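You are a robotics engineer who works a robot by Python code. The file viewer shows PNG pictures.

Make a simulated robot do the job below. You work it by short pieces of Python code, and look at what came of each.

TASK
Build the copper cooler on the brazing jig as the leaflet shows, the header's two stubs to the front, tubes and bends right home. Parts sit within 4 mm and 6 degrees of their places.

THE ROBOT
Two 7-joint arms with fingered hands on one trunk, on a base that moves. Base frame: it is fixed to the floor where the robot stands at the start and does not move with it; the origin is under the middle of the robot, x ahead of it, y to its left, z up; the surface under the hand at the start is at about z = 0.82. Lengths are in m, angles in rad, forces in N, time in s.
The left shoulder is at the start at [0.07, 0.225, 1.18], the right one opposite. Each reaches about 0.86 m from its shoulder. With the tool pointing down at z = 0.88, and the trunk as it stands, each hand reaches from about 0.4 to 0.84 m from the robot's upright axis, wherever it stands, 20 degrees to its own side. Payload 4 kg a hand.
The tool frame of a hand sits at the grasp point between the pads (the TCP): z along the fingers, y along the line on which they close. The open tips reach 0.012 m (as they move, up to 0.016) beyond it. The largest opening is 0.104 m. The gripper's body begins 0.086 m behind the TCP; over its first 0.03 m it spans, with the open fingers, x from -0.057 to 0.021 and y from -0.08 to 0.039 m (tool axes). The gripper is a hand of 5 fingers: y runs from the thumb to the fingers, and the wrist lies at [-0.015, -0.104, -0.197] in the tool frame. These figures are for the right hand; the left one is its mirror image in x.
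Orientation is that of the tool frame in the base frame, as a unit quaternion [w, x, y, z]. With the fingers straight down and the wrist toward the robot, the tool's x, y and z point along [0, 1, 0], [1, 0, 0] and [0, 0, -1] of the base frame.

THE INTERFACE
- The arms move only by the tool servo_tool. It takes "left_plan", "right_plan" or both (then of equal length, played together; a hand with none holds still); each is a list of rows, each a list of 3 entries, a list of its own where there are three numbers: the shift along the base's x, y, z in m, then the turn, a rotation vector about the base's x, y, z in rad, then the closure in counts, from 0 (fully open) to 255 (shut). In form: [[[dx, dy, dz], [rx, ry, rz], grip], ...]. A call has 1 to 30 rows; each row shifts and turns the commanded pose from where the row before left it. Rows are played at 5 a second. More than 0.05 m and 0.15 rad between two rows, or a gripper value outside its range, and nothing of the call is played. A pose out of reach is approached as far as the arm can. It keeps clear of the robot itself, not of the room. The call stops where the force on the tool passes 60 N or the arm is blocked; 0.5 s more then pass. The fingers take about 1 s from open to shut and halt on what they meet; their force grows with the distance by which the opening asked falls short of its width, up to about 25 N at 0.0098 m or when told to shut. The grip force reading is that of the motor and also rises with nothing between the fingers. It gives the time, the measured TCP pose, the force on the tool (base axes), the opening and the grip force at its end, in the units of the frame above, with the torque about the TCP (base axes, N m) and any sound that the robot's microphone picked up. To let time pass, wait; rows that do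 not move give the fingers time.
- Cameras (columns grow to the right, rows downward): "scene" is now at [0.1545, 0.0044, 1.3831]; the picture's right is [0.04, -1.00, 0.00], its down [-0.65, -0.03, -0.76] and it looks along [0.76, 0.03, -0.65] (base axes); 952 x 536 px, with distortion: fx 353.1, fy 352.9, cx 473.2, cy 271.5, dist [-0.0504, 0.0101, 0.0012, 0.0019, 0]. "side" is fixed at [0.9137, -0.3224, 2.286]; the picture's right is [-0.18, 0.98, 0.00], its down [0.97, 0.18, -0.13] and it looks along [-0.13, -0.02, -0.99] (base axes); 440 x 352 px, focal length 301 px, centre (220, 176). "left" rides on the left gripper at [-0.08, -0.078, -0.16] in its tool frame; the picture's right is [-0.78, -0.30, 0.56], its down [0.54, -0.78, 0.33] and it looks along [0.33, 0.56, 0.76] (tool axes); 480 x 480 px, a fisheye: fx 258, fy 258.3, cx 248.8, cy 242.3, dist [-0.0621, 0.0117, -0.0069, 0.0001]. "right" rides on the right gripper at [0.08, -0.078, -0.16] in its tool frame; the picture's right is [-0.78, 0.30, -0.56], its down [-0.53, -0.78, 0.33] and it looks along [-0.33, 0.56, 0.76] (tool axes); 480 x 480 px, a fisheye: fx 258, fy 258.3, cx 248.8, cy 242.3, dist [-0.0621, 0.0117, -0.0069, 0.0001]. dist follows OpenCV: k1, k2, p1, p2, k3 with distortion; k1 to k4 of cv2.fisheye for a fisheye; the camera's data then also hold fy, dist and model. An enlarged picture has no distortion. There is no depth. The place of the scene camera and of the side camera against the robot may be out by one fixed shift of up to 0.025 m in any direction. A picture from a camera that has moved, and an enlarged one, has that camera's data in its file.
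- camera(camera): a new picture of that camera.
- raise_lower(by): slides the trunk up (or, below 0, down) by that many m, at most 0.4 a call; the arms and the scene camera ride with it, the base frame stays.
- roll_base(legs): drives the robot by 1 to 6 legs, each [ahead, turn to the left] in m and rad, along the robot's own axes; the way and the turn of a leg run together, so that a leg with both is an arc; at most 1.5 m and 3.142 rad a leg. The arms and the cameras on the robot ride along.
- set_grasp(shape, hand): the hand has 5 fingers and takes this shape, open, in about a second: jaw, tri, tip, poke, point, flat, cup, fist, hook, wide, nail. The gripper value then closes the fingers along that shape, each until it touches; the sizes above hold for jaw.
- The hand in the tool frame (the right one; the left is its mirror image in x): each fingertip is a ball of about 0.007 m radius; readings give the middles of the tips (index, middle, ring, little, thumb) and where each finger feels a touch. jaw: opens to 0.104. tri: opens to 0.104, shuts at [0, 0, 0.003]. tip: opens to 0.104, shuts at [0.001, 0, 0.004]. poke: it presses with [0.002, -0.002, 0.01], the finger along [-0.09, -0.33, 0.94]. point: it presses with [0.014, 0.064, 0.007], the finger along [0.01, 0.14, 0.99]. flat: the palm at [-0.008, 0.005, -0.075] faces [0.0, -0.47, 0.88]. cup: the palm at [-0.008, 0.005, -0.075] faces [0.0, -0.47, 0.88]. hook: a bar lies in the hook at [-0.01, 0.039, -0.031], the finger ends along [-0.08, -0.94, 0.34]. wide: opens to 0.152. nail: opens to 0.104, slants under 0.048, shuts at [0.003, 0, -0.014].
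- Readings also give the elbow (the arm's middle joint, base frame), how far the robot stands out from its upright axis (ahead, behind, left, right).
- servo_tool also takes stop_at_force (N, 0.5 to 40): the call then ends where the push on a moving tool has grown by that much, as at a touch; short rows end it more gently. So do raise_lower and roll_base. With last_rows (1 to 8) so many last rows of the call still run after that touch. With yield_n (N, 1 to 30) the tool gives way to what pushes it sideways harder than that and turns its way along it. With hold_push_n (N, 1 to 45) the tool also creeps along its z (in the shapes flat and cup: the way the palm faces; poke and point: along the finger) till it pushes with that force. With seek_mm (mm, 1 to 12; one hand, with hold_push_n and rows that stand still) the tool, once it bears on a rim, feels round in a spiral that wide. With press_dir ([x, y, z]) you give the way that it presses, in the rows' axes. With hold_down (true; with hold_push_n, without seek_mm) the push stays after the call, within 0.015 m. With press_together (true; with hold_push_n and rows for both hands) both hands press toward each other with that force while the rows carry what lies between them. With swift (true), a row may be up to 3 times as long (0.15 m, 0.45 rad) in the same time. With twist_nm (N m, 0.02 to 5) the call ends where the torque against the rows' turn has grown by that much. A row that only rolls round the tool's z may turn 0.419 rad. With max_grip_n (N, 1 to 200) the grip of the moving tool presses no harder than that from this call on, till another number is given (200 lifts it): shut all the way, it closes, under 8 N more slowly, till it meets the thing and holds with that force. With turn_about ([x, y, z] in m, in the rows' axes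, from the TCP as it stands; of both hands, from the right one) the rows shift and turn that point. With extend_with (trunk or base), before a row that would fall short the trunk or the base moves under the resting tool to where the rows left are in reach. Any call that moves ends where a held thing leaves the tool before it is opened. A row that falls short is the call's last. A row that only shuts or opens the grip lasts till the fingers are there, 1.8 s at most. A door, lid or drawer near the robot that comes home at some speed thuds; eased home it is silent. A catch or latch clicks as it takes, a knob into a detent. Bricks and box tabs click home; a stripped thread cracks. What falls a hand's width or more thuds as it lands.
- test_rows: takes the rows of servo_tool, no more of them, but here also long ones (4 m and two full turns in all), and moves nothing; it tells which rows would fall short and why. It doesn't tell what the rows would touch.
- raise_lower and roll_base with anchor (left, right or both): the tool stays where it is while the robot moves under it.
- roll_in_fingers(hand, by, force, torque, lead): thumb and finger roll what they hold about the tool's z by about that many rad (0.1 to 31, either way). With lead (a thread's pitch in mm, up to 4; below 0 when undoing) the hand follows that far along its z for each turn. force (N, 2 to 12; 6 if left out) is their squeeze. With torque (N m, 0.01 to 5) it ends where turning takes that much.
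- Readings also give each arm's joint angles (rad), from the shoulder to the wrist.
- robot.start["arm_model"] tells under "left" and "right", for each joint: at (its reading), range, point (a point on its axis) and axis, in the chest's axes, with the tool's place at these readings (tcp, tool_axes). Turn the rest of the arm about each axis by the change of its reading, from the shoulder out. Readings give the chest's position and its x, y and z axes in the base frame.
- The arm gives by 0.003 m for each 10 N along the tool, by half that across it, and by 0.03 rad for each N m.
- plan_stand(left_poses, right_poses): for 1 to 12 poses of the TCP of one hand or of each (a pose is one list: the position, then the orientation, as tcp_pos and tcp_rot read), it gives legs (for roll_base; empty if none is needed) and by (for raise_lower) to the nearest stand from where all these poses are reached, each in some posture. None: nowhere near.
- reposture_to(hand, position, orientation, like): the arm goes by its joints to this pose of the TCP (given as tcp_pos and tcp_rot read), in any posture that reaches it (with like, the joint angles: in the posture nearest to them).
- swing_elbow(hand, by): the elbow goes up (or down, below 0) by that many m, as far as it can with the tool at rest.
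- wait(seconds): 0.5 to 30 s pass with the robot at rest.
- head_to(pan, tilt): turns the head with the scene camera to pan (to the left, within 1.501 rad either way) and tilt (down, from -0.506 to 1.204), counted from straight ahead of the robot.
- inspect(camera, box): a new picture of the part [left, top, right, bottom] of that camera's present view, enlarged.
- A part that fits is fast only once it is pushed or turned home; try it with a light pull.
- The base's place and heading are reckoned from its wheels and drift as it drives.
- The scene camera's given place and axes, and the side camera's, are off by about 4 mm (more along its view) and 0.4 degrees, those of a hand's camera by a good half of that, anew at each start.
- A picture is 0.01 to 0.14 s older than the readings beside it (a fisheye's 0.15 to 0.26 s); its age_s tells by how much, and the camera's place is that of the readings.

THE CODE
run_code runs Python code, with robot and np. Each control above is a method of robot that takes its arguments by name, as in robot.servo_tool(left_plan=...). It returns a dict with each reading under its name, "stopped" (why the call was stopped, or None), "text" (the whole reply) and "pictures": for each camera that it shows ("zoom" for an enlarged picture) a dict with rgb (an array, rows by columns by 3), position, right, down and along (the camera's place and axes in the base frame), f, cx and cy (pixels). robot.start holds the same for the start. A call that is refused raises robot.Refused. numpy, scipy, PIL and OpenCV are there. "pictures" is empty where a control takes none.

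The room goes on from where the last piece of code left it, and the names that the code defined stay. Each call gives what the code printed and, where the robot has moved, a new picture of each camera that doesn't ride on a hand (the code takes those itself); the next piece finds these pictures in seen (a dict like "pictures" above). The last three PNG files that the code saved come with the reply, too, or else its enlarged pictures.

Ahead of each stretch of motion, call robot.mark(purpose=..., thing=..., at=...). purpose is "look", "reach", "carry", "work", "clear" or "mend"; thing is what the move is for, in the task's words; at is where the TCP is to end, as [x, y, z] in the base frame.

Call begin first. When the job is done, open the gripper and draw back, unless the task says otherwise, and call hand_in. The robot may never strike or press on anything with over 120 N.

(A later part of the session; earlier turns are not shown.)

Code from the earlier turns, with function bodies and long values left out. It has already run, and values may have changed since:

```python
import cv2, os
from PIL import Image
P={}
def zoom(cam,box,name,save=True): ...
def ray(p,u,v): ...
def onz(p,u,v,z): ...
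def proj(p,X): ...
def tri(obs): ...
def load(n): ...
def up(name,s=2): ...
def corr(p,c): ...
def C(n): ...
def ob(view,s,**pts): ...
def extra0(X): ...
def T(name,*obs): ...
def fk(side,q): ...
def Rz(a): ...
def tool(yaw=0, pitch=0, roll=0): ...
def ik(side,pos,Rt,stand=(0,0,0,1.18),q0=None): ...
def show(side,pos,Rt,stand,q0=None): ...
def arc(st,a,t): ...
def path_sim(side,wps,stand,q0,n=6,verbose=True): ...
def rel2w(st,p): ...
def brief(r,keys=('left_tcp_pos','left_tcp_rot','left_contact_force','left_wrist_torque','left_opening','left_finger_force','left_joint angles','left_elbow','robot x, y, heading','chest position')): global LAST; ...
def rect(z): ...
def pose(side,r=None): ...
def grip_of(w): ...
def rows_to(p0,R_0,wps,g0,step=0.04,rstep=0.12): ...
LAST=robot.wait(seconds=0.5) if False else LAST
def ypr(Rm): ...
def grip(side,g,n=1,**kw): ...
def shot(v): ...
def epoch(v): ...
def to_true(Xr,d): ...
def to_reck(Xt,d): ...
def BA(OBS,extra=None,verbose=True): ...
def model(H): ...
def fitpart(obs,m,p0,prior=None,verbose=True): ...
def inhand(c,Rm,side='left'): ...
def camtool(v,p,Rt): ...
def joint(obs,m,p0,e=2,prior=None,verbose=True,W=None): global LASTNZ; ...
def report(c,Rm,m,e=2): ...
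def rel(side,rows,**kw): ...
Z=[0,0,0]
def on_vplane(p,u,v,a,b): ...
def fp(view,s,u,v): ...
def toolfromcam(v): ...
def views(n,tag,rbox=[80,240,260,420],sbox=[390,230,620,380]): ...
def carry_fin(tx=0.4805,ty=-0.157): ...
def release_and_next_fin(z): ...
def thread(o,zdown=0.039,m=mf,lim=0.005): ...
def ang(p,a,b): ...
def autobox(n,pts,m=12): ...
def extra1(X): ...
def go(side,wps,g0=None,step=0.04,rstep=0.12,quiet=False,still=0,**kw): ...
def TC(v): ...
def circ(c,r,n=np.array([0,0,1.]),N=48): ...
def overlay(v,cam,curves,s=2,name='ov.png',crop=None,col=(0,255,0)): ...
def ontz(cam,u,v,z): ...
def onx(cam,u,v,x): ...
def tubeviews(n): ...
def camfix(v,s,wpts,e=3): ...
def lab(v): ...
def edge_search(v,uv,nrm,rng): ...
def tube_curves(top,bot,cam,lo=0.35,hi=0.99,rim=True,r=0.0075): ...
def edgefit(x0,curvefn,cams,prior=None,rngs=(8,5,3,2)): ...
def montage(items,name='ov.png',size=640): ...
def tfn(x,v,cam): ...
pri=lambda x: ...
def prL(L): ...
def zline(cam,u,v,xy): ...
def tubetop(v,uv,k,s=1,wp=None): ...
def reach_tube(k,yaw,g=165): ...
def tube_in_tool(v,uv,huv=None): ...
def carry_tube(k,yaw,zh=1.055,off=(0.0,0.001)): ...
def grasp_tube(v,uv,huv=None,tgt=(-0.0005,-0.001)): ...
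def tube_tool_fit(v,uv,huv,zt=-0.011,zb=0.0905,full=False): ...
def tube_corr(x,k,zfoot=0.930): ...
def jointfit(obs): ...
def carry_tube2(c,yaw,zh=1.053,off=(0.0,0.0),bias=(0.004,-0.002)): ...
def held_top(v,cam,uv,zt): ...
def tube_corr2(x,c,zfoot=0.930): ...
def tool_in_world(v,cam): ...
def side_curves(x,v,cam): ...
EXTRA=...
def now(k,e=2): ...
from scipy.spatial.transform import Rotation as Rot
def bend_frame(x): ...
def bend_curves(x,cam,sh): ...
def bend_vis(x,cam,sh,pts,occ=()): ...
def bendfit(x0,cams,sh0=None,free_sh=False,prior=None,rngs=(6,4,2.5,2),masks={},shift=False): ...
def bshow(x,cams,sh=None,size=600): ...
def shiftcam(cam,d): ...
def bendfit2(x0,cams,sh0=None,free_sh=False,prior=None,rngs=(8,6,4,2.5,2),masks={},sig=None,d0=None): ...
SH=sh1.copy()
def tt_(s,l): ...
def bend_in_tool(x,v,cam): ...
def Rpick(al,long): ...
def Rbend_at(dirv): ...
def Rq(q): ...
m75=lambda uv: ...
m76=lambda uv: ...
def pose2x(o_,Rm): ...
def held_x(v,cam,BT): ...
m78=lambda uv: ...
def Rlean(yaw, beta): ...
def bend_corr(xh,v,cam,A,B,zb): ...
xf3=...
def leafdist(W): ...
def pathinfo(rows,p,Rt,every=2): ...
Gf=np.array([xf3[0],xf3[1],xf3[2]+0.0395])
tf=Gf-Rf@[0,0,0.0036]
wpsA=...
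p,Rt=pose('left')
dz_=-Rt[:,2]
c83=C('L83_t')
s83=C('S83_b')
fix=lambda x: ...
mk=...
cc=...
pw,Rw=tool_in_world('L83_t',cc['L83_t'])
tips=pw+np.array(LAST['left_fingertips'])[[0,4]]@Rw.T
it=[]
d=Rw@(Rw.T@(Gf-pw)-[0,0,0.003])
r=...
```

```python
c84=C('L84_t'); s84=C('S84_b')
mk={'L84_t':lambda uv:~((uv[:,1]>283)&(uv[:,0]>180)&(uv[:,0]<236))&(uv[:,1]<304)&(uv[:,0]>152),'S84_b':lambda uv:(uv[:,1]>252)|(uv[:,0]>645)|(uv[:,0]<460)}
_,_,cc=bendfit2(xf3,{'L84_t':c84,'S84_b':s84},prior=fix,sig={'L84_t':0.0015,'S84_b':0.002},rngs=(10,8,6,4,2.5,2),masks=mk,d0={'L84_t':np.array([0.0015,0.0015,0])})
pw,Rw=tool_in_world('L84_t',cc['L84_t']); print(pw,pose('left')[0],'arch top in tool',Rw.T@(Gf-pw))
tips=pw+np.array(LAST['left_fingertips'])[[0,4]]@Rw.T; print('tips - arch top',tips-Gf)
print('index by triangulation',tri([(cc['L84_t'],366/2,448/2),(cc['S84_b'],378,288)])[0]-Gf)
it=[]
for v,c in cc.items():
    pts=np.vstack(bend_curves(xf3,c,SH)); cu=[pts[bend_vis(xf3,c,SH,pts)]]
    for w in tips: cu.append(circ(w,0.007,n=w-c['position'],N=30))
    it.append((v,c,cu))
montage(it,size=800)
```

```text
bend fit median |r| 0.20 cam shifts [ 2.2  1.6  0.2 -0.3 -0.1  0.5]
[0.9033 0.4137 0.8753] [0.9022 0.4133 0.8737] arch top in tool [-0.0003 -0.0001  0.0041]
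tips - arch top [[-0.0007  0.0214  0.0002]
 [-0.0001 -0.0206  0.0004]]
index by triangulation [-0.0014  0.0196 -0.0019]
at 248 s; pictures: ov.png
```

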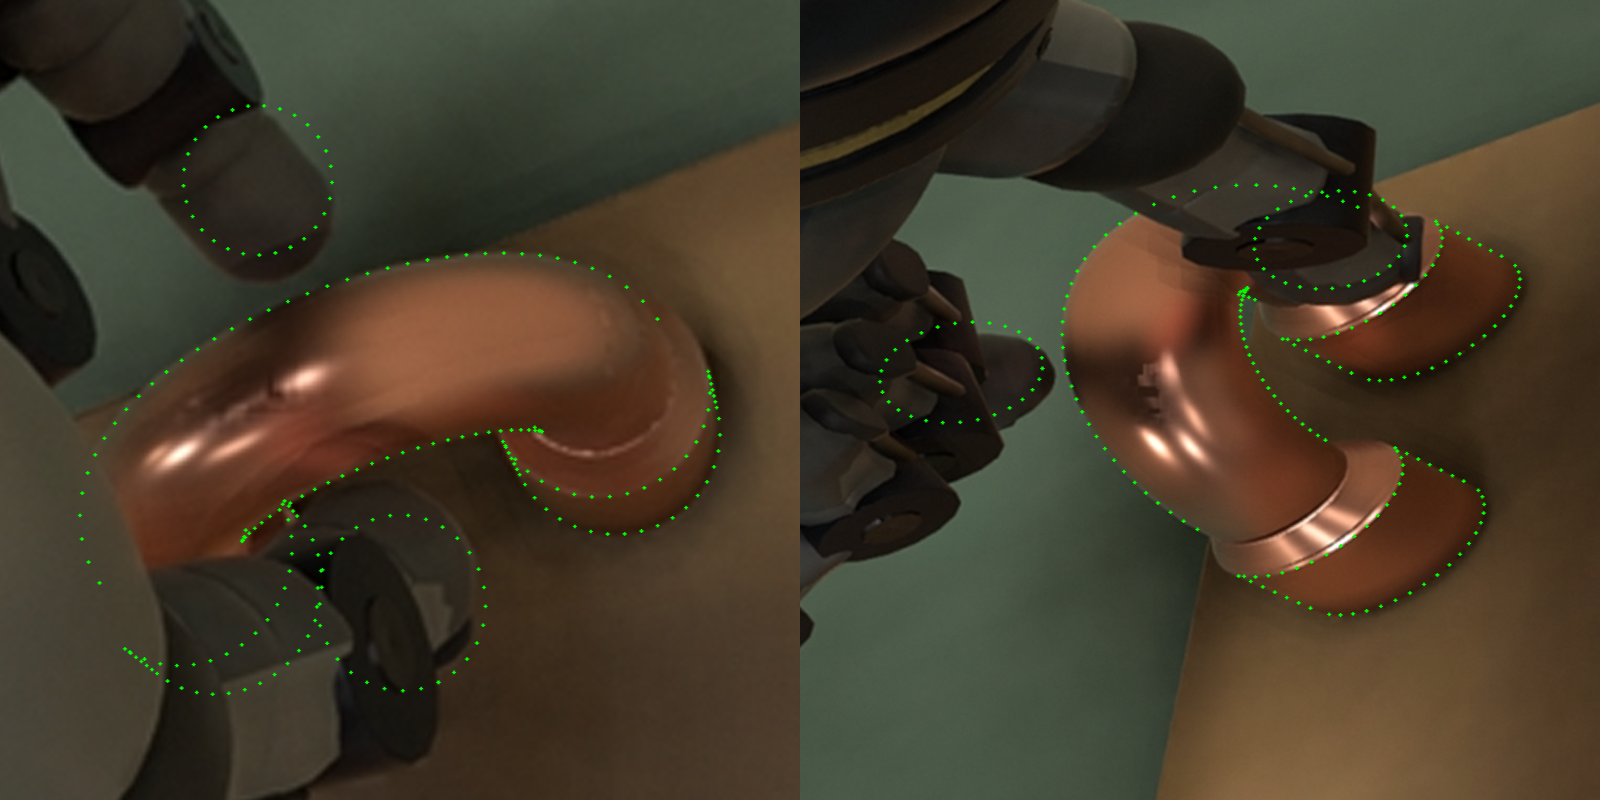

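```python
r=grip('left',255,max_grip_n=12)
zoom('left',[170,170,370,370],'L85_t',False);up('L85_t')
zoom('scene',[10,300,100,370],'S85_b')
```

```text
stopped: None | clock 249.2
  left_tcp_pos [0.9023, 0.4132, 0.8736]
  left_contact_force [0.1, 0.5, -0.3]
  left_wrist_torque [-0.02, 0.0, -0.02]
  left_opening 0.0113
  left_finger_force 12.0
  left_fingertips [[-0.0012, 0.0113, 0.0041], [0.0087, -0.0043, -0.053], [0.0238, -0.0071, -0.06], [0.0351, -0.0082, -0.0681], [0.0006, -0.0142, 0.002]]
  >> left_mean force: [-0.1, -0.1, -0.12]
  >> left_touch: [[-0.0012, 0.006, 0.0021], -, -, -, [0.0003, -0.0096, 0.0012]]
  >> right_mean force: [0.04, -0.01, 0.01]
  >> left joints allow a turn about the tool's z of: [2.094, -0.349]
  ypr [ 1.5919  0.0044 -0.3497]
at 249 s; pictures: scene, side, L85_t.png, S85_b.png
```

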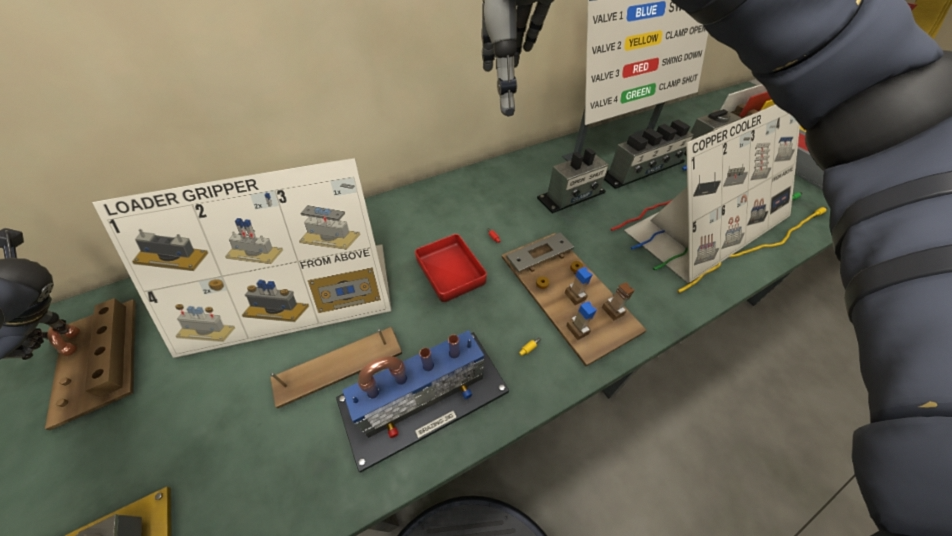

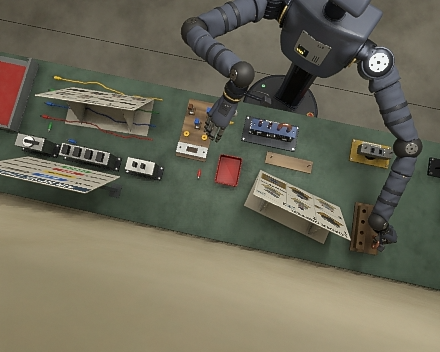

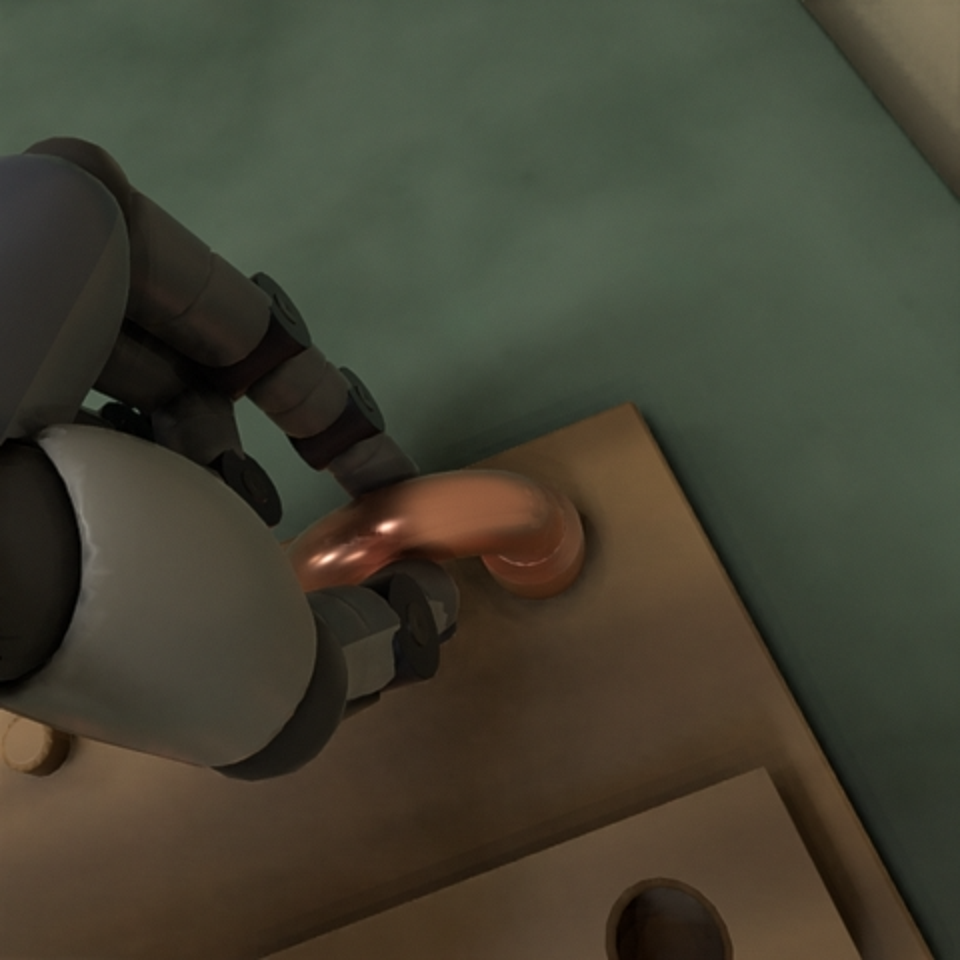

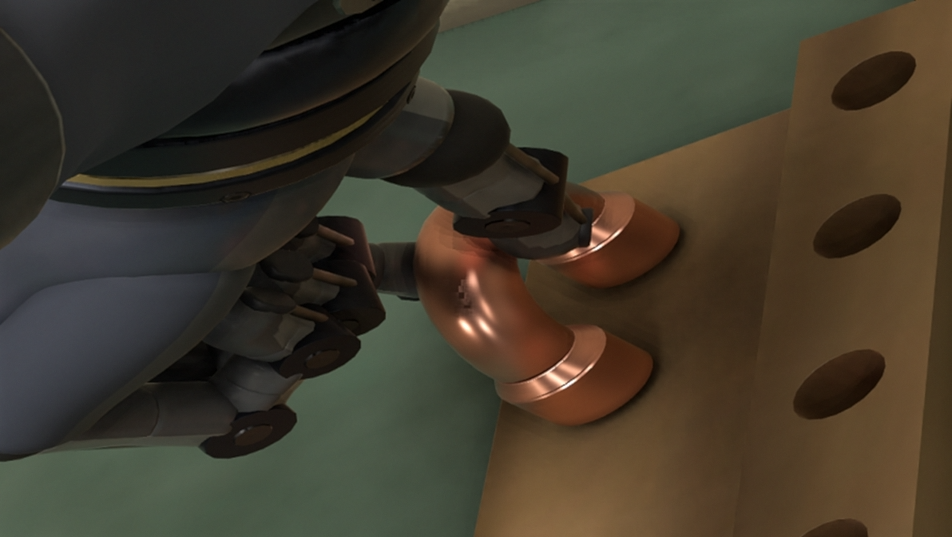

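```python
mkL=lambda uv:~((uv[:,1]>276)&(uv[:,0]>176)&(uv[:,0]<234))&(uv[:,1]<298)&(uv[:,0]>152)&~((uv[:,1]<250)&(uv[:,0]>170)&(uv[:,0]<215))
mkS=lambda uv:(uv[:,1]>305)|(uv[:,0]>612)
c85=shiftcam(C('L85_t'),cc['L84_t']['position']-C('L85_t')['position']); s85=shiftcam(C('S85_b'),cc['S84_b']['position']-C('S85_b')['position'])
x5,_,c5=bendfit2(xf3+[0,0,0.0015,0,0,0],{'L85_t':c85,'S85_b':s85},rngs=(8,6,4,2.5,2),masks={'L85_t':mkL,'S85_b':mkS}); print(x5-xf3)
BT5=bend_in_tool(x5,'L85_t',c5['L85_t']); print('arch top in tool',BT5[0]+BT5[1][:,2]*0.0395)
robot.mark(purpose='carry',thing='bend',at=[0.481,-0.198,1.0])
r=rel('left',[([0,0,0.002],Z,None),([0,0,0.002],Z,None),(Z,Z,None),(Z,Z,None),(Z,Z,None)])
print(r['left_fingertips'][0],r['left_fingertips'][4],r.get('left_touch'),r['left_finger_force'],r['left_opening'])
zoom('left',[170,170,370,370],'L86_t',False);up('L86_t')
zoom('scene',[10,300,100,370],'S86_b')
a=P['L85_t']['rgb'][200:320,130:310]; b=P['L86_t']['rgb'][200:320,130:310]
Image.fromarray(cv2.resize(np.hstack([a,b]),None,fx=4,fy=4,interpolation=cv2.INTER_CUBIC)).save('ov.png')
```

```text
bend fit median |r| 0.35 cam shifts [-0.  0.  0.  0. -0. -0.]
[ 0.0003  0.001   0.0012 -0.0439  0.0293 -0.0103]
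base in tool [0.0125 0.0007 0.0402] neck centre [0.0052 0.0002 0.0195] long axis [-0.9416 -0.0438  0.334 ] up [-0.3332 -0.024  -0.9425]
arch top in tool [-0.0006 -0.0002  0.003 ]
stopped: None | clock 250.7
  left_tcp_pos [0.9026, 0.4135, 0.878]
  left_contact_force [-0.4, 0.8, -0.7]
  left_wrist_torque [0.0, 0.01, -0.01]
  left_opening 0.0055
  >> left_mean force: [0.02, 0.01, -0.37]
  >> left_touch: [[-0.0013, 0.0103, -0.0173], -, -, -, -]
  >> right_mean force: [0.16, 0.03, 0.38]
  >> left joints allow a turn about the tool's z of: [2.094, -0.349]
  ypr [ 1.5919  0.0044 -0.3521]
[-0.0019, 0.0046, 0.0028] [-0.0007, -0.0068, 0.0024] [[-0.0013, 0.0103, -0.0173], None, None, None, None] 6.2 0.0055
at 251 s; pictures: scene, side, L86_t.png, S86_b.png, ov.png
```

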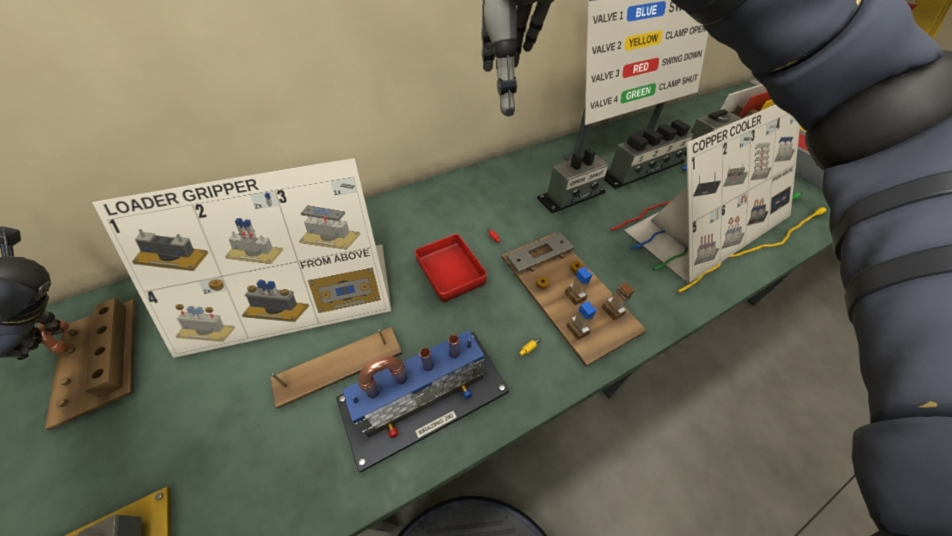

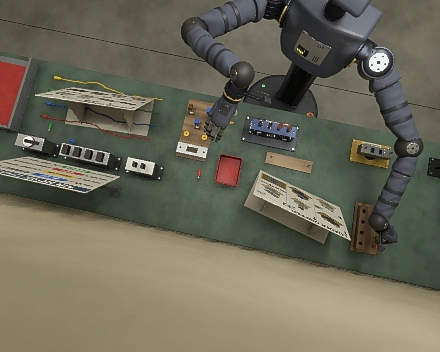

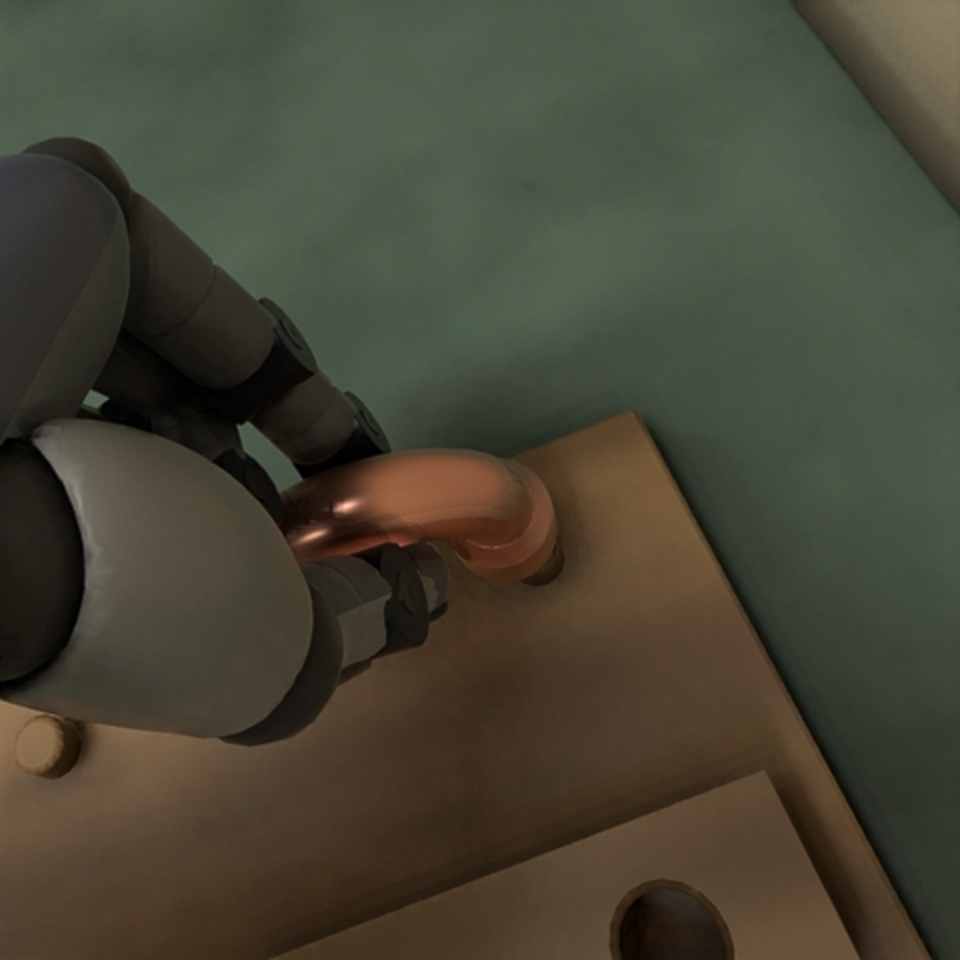

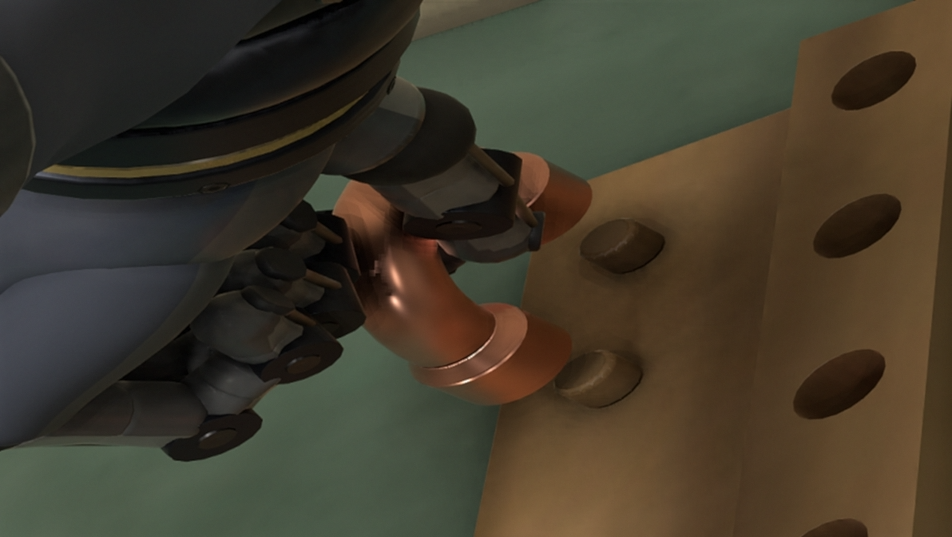

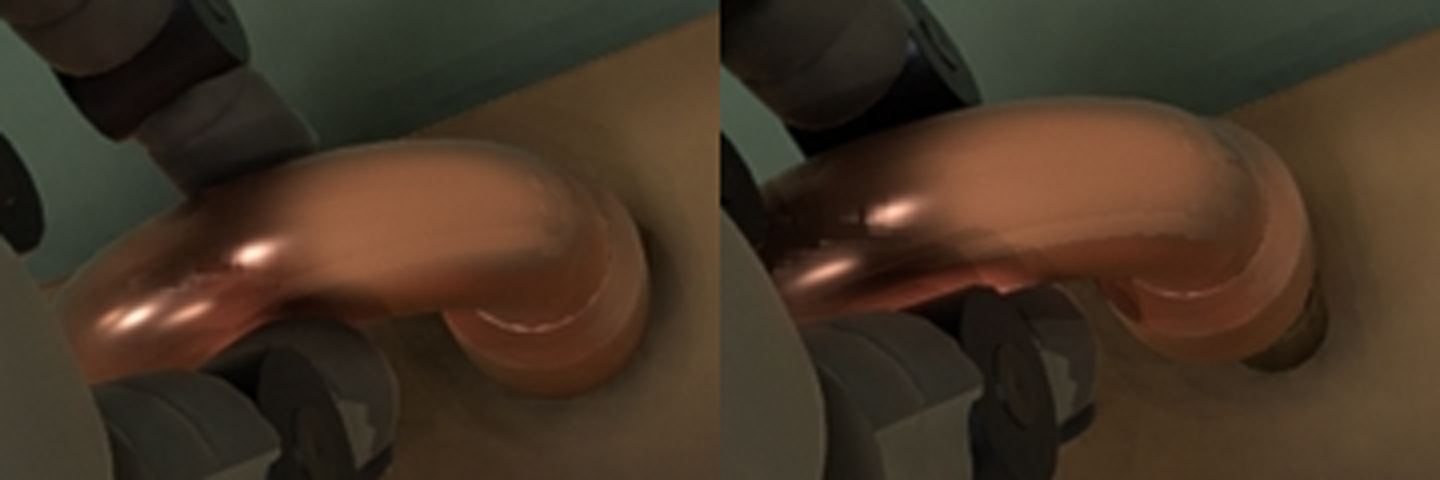

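```python
zoom('left',[170,170,370,370],'L87_t',False)
zoom('scene',[10,300,100,370],'S87_b')
dL=cc['L84_t']['position']-C('L84_t')['position']; dS=cc['S84_b']['position']-C('S84_b')['position']
mkL2=lambda uv:~((uv[:,1]>266)&(uv[:,0]<228))&(uv[:,0]>146)
mkS2=lambda uv:((uv[:,1]>285)&(uv[:,0]>368))|(uv[:,0]>548)
for n in (86,87):
    cam_={'L%d_t'%n:shiftcam(C('L%d_t'%n),dL),'S%d_b'%n:shiftcam(C('S%d_b'%n),dS)}
    x6,_,c6=bendfit2(xf3+[-0.001,0.002,0.016,0,0,0],cam_,rngs=(14,10,8,6,4,2.5,2),masks={'L%d_t'%n:mkL2,'S%d_b'%n:mkS2}); print(x6-xf3)
    BT6=bend_in_tool(x6,'L%d_t'%n,c6['L%d_t'%n]); print('arch top in tool',BT6[0]+BT6[1][:,2]*0.0395)
bshow(x6,c6,size=700)
```

```text
bend fit median |r| 0.35 cam shifts [-0.  0.  0.  0. -0. -0.]
[-0.0027  0.0019  0.0207 -0.1152  0.09   -0.0696]
base in tool [0.0099 0.0024 0.0228] neck centre [0.0038 0.0005 0.0017] long axis [-0.9515 -0.1178  0.2843] up [-0.2757 -0.084  -0.9576]
arch top in tool [-0.001 -0.001 -0.015]
 bend fit median |r| 0.30 cam shifts [-0.  0.  0.  0. -0. -0.]
[-0.0028  0.0017  0.0208 -0.1133  0.0872 -0.0652]
base in tool [0.01   0.0022 0.0227] neck centre [0.0038 0.0004 0.0016] long axis [-0.9506 -0.1157  0.2882] up [-0.2801 -0.0813 -0.9565]
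arch top in tool [-0.0011 -0.001  -0.0151]
at 251 s; pictures: S87_b.png, ov.png
```

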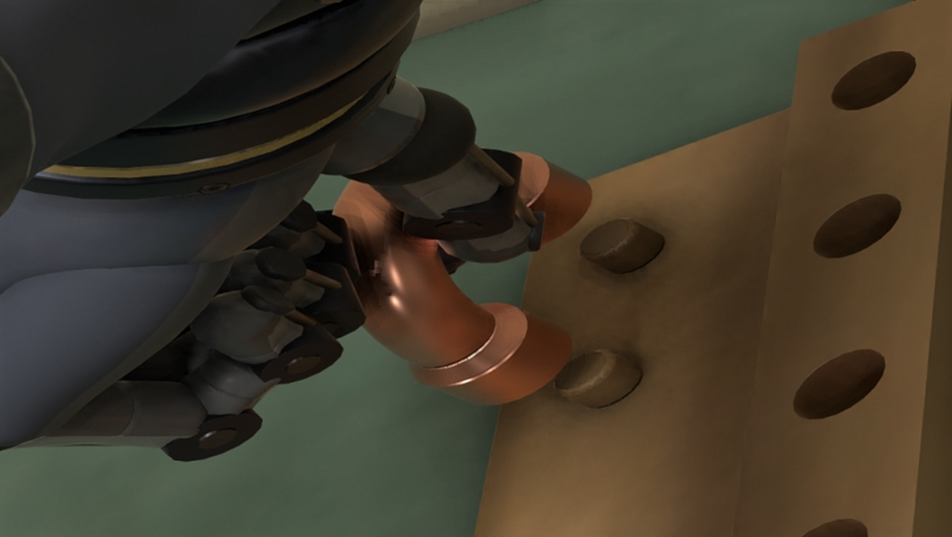

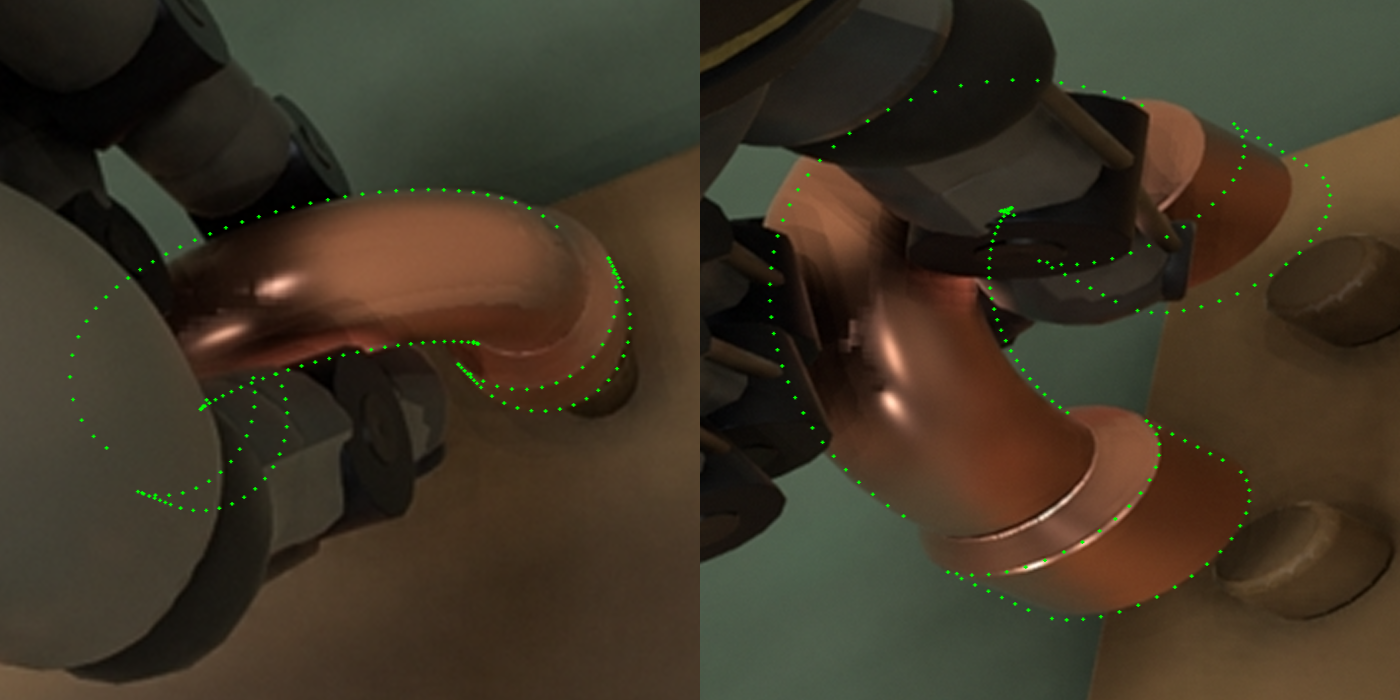

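```python
best=[]
for ty in (-0.14,-0.2):
  for yw in (-0.02,-0.1):
    x0=x6.copy(); x0[5]=ty; x0[3]=xf3[3]+yw; x0[2]+=0.0015; x0[0]+=0.001
    x7,_,c7=bendfit2(x0,cam_,rngs=(12,10,8,6,4,2.5,2),masks={'L87_t':mkL2,'S87_b':mkS2},sig={'L87_t':0.0005,'S87_b':0.0005}); print(x7-xf3); best.append((x7,c7))
x7,c7=best[-1]; BT6=bend_in_tool(x7,'L87_t',c7['L87_t']); print('arch top in tool',BT6[0]+BT6[1][:,2]*0.0395)
bshow(x7,c7,size=700)
```

```text
bend fit median |r| 0.23 cam shifts [-0.2  0.5  0.2  0.2 -0.5 -0.2]
[-0.0027  0.0011  0.0234 -0.0774  0.0946 -0.1406]
 bend fit median |r| 0.23 cam shifts [-0.2  0.5  0.2  0.2 -0.5 -0.2]
[-0.0027  0.0011  0.0234 -0.0774  0.0951 -0.1405]
 bend fit median |r| 0.21 cam shifts [-0.2  0.5  0.2  0.2 -0.5 -0.2]
[-0.0026  0.0011  0.0233 -0.0774  0.0952 -0.1407]
 bend fit median |r| 0.21 cam shifts [-0.2  0.5  0.2  0.2 -0.5 -0.2]
[-0.0026  0.0011  0.0234 -0.0772  0.0951 -0.1405]
base in tool [0.0088 0.0011 0.0206] neck centre [ 0.0043 -0.0008 -0.0009] long axis [-0.9733 -0.0831  0.2141] up [-0.2069 -0.0872 -0.9745]
arch top in tool [ 0.0007 -0.0023 -0.0179]
at 251 s; pictures: ov.png
```

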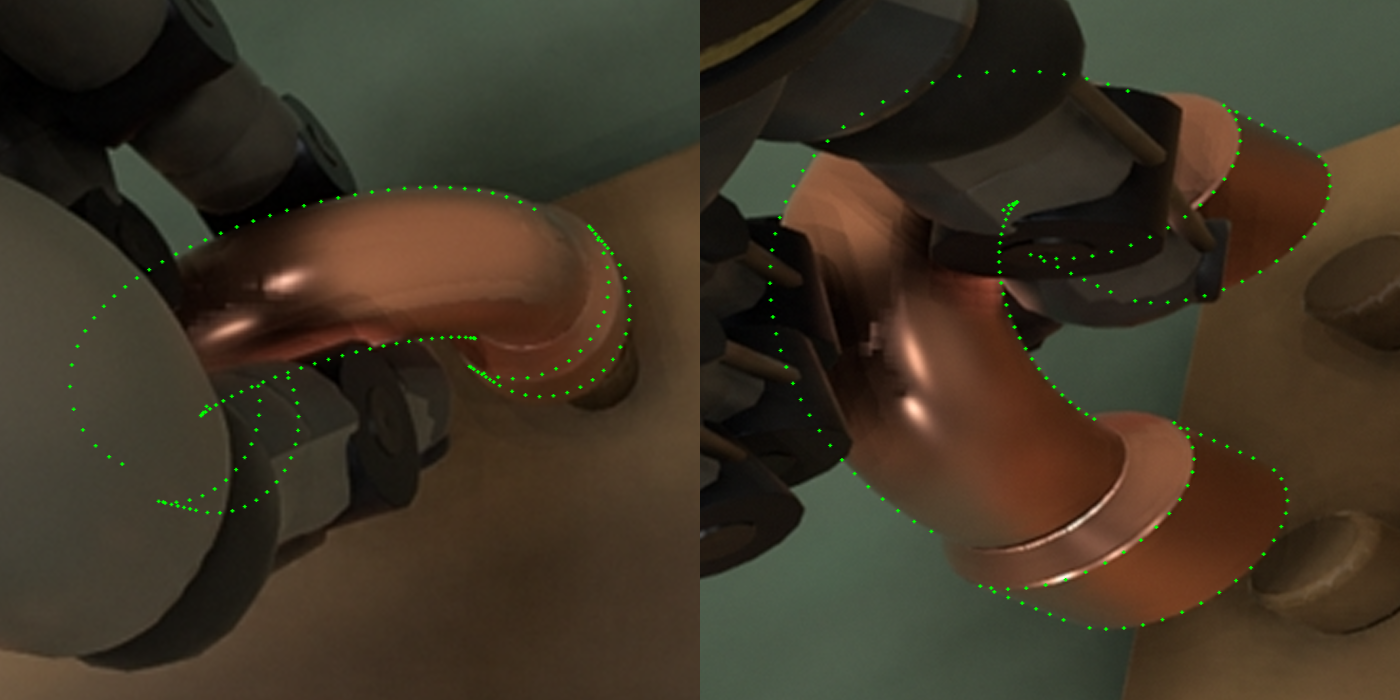

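```python
from scipy.interpolate import CubicSpline
from scipy.spatial.transform import RotationSpline
def smooth_rows(p,Rt,wps,n,g):
    Pp=np.array([p]+[w[0] for w in wps]); Rs=Rot.from_matrix([Rt]+[w[1] for w in wps])
    L=np.r_[0,np.cumsum(np.maximum(np.linalg.norm(np.diff(Pp,axis=0),axis=1),[0.28*(Rs[i+1]*Rs[i].inv()).magnitude() for i in range(len(wps))]))]
    cs=CubicSpline(L,Pp,bc_type='natural'); rs=RotationSpline(L,Rs)
    v=np.minimum(1,np.minimum(np.arange(1,n+1)/4.5,np.arange(n,0,-1)/4.5)); s=np.r_[0,np.cumsum(v)]/v.sum()*L[-1]
    Q=cs(s); RR=rs(np.clip(s,0,L[-1]))
    return [[list(map(float,Q[i+1]-Q[i])),list(map(float,(RR[i+1]*RR[i].inv()).as_rotvec())),int(g)] for i in range(n)]
p,Rt=pose('left'); A3,B4=EXTRA['T3'],EXTRA['T4']
Rfin=Rbend_at(B4-A3)@BT6[1].T
if Rfin[0,1]<0: Rfin=Rbend_at(A3-B4)@BT6[1].T
print('final tool axes',Rfin.T)
cb_=(A3+B4)/2; tfin=np.array([cb_[0]+0.002,cb_[1]-0.002,0.99])-Rfin@BT6[0]; print(tfin)
wps=[(p+[-0.008,0,0.04],Rlean(1.55,np.radians(20))),(np.array([0.81,0.36,0.985]),Rlean(1.15,np.radians(19))),(np.array([0.70,0.12,1.035]),Rlean(0.5,np.radians(16))),(np.array([0.59,-0.12,1.04]),Rlean(0.12,np.radians(14))),(tfin+[0.025,0.006,0.012],Rfin),(tfin,Rfin)]
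rows=smooth_rows(p,Rt,wps,28,255)+[[Z,Z,255]]*2
print(max(np.linalg.norm(r_[0]) for r_ in rows),max(np.linalg.norm(r_[1]) for r_ in rows)); pathinfo(rows,p,Rt,3)
print(robot.test_rows(left_plan=rows)['text'][:400])
```

```text
final tool axes [[-0.0826  0.9749 -0.2069]
 [ 0.994   0.0657 -0.0872]
 [-0.0714 -0.2129 -0.9745]]
[ 0.4807 -0.2039  1.012 ]
0.03745699125317002 0.13454913590633719
0 [0.902 0.414 0.886] leaf [0.12 0.13 0.24 0.21 0.24] wrist [0.82 0.31 1.07] sh 0.601
3 [0.876 0.406 0.945] leaf [0.17 0.13 0.26 0.24 0.23] wrist [0.79 0.31 1.13] sh 0.553
6 [0.797 0.347 0.991] leaf [0.27 0.17 0.25 0.25 0.17] wrist [0.68 0.29 1.17] sh 0.441
9 [0.744 0.262 1.017] leaf [0.32 0.23 0.21 0.24 0.12] wrist [0.62 0.24 1.2 ] sh 0.363
12 [0.712 0.164 1.031] leaf [0.34 0.25 0.18 0.23 0.11] wrist [0.59 0.17 1.22] sh 0.313
15 [0.683 0.065 1.038] leaf [0.35 0.27 0.18 0.23 0.11] wrist [0.56 0.09 1.22] sh 0.283
18 [ 0.644 -0.029  1.041] leaf [0.36 0.3  0.18 0.24 0.12] wrist [0.52 0.01 1.22] sh 0.269
21 [ 0.59 -0.12  1.04] leaf [0.38 0.32 0.2  0.25 0.15] wrist [ 0.48 -0.07  1.23] sh 0.281
24 [ 0.52  -0.191  1.03 ] leaf [0.41 0.37 0.22 0.28 0.19] wrist [ 0.43 -0.14  1.23] sh 0.306
27 [ 0.481 -0.204  1.012] leaf [0.43 0.4  0.24 0.3  0.21] wrist [ 0.39 -0.15  1.21] sh 0.303
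29 [ 0.481 -0.204  1.012] leaf [0.43 0.4  0.24 0.3  0.21] wrist [ 0.39 -0.15  1.21] sh 0.303
every row is in reach
left fingertips at the last pose, as now bent (base frame): [[0.484, -0.207, 1.009], [0.479, -0.186, 1.06], [0.476, -0.169, 1.064], [0.474, -0.157, 1.068], [0.473, -0.206, 1.011]]
at 251 s; pictures: scene, side
```

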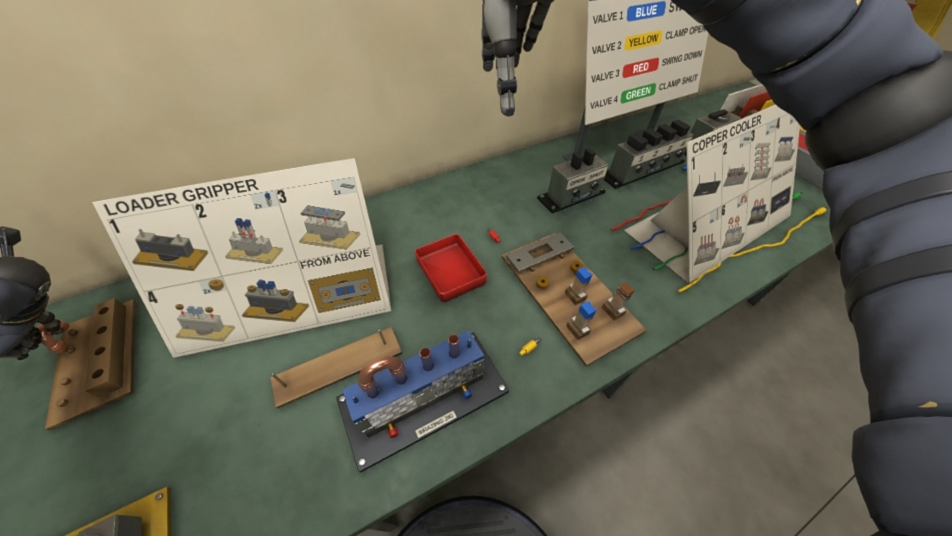

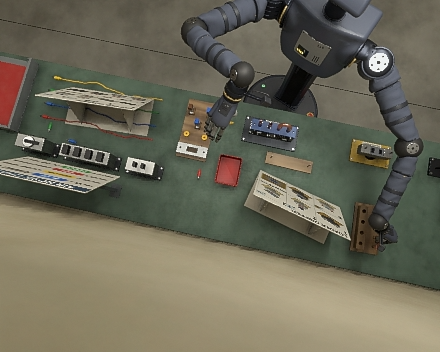

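```python
tfin=tfin+[0,0,0.005]; wps[-2]=(tfin+[0.025,0.006,0.011],Rfin); wps[-1]=(tfin,Rfin)
rows=smooth_rows(p,Rt,wps,28,255)+[[Z,Z,255]]*2
robot.mark(purpose='carry',thing='bend',at=[float(tfin[0]),float(tfin[1]),0.981])
r=rel('left',rows)
print(r['left_fingertips'][0],r['left_fingertips'][4],r.get('left_touch'),r['left_finger_force'],r['left_joint angles'])
tubeviews(88)
```

```text
stopped: None | clock 256.8
  left_tcp_pos [0.4806, -0.2051, 1.017]
  left_contact_force [0.5, 0.4, 0.1]
  left_wrist_torque [0.0, 0.0, 0.0]
  left_opening 0.003
  >> left_mean force: [-0.17, 0.16, -0.58]
  >> left_touch: [[-0.0015, 0.0079, -0.0159], -, -, -, -]
  >> right_mean force: [-0.14, 0.15, 0.27]
  >> left joints allow a turn about the tool's z of: [5.76, -0.524]
  ypr [ 0.0715 -0.0916 -0.2111]
[-0.0019, 0.0046, 0.0028] [-0.0007, -0.0068, 0.0024] [[-0.0015, 0.0079, -0.0159], None, None, None, None] 5.4 [1.559, 0.295, -1.705, 2.29, 0.983, -1.805, 2.524]
at 257 s; pictures: scene, side, L88_t.png, S88_t.png, R88_t.png
```

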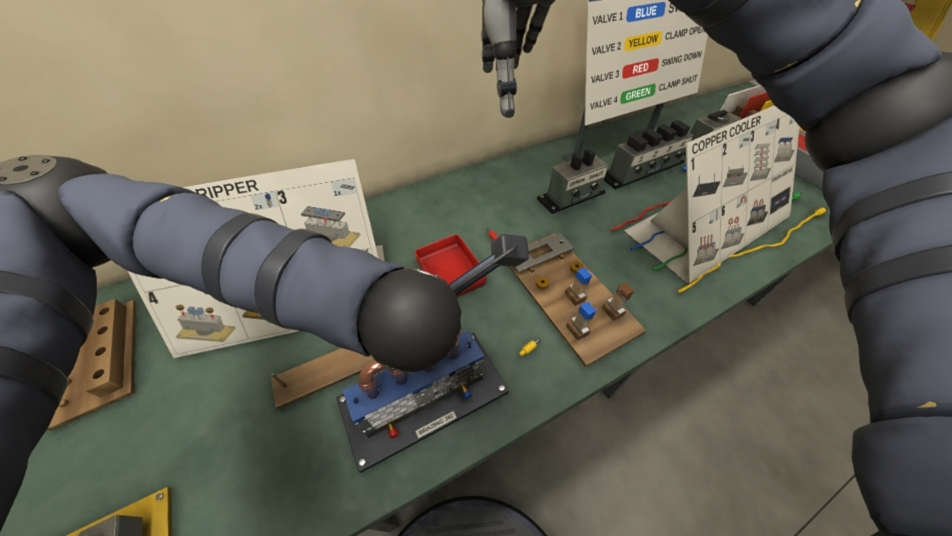

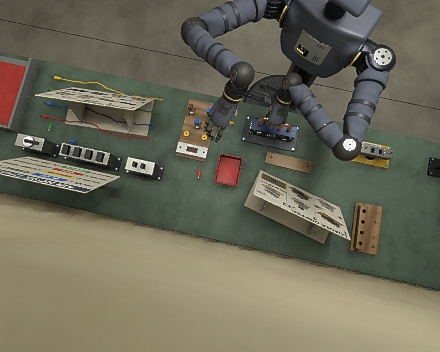

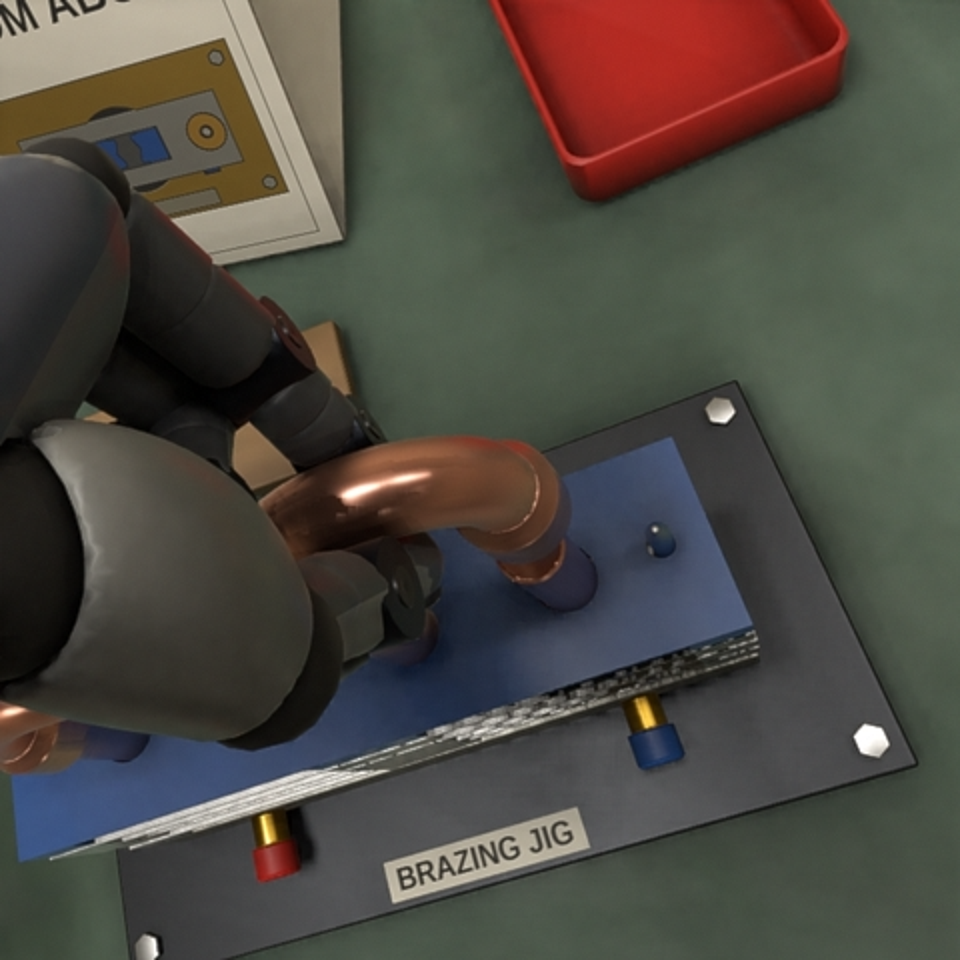

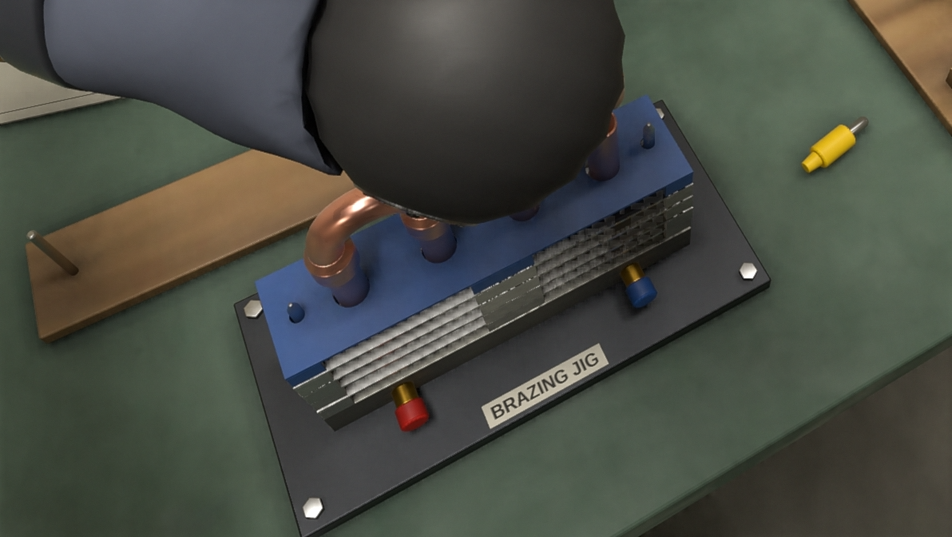

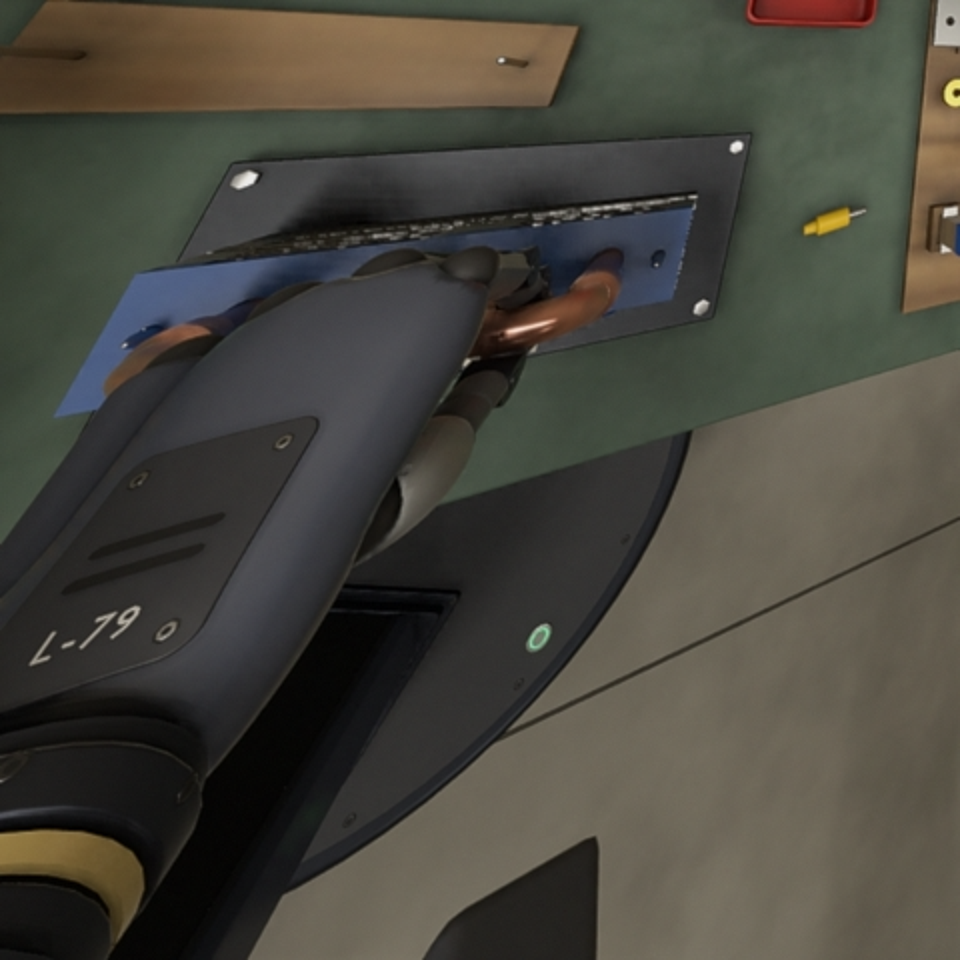

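```python
zoom('left',[205,225,305,325],'L88_z',False);up('L88_z')
zoom('right',[30,315,110,395],'R88_z',False);up('R88_z')
```

```text
at 257 s; pictures: L88_z.png, R88_z.png
```

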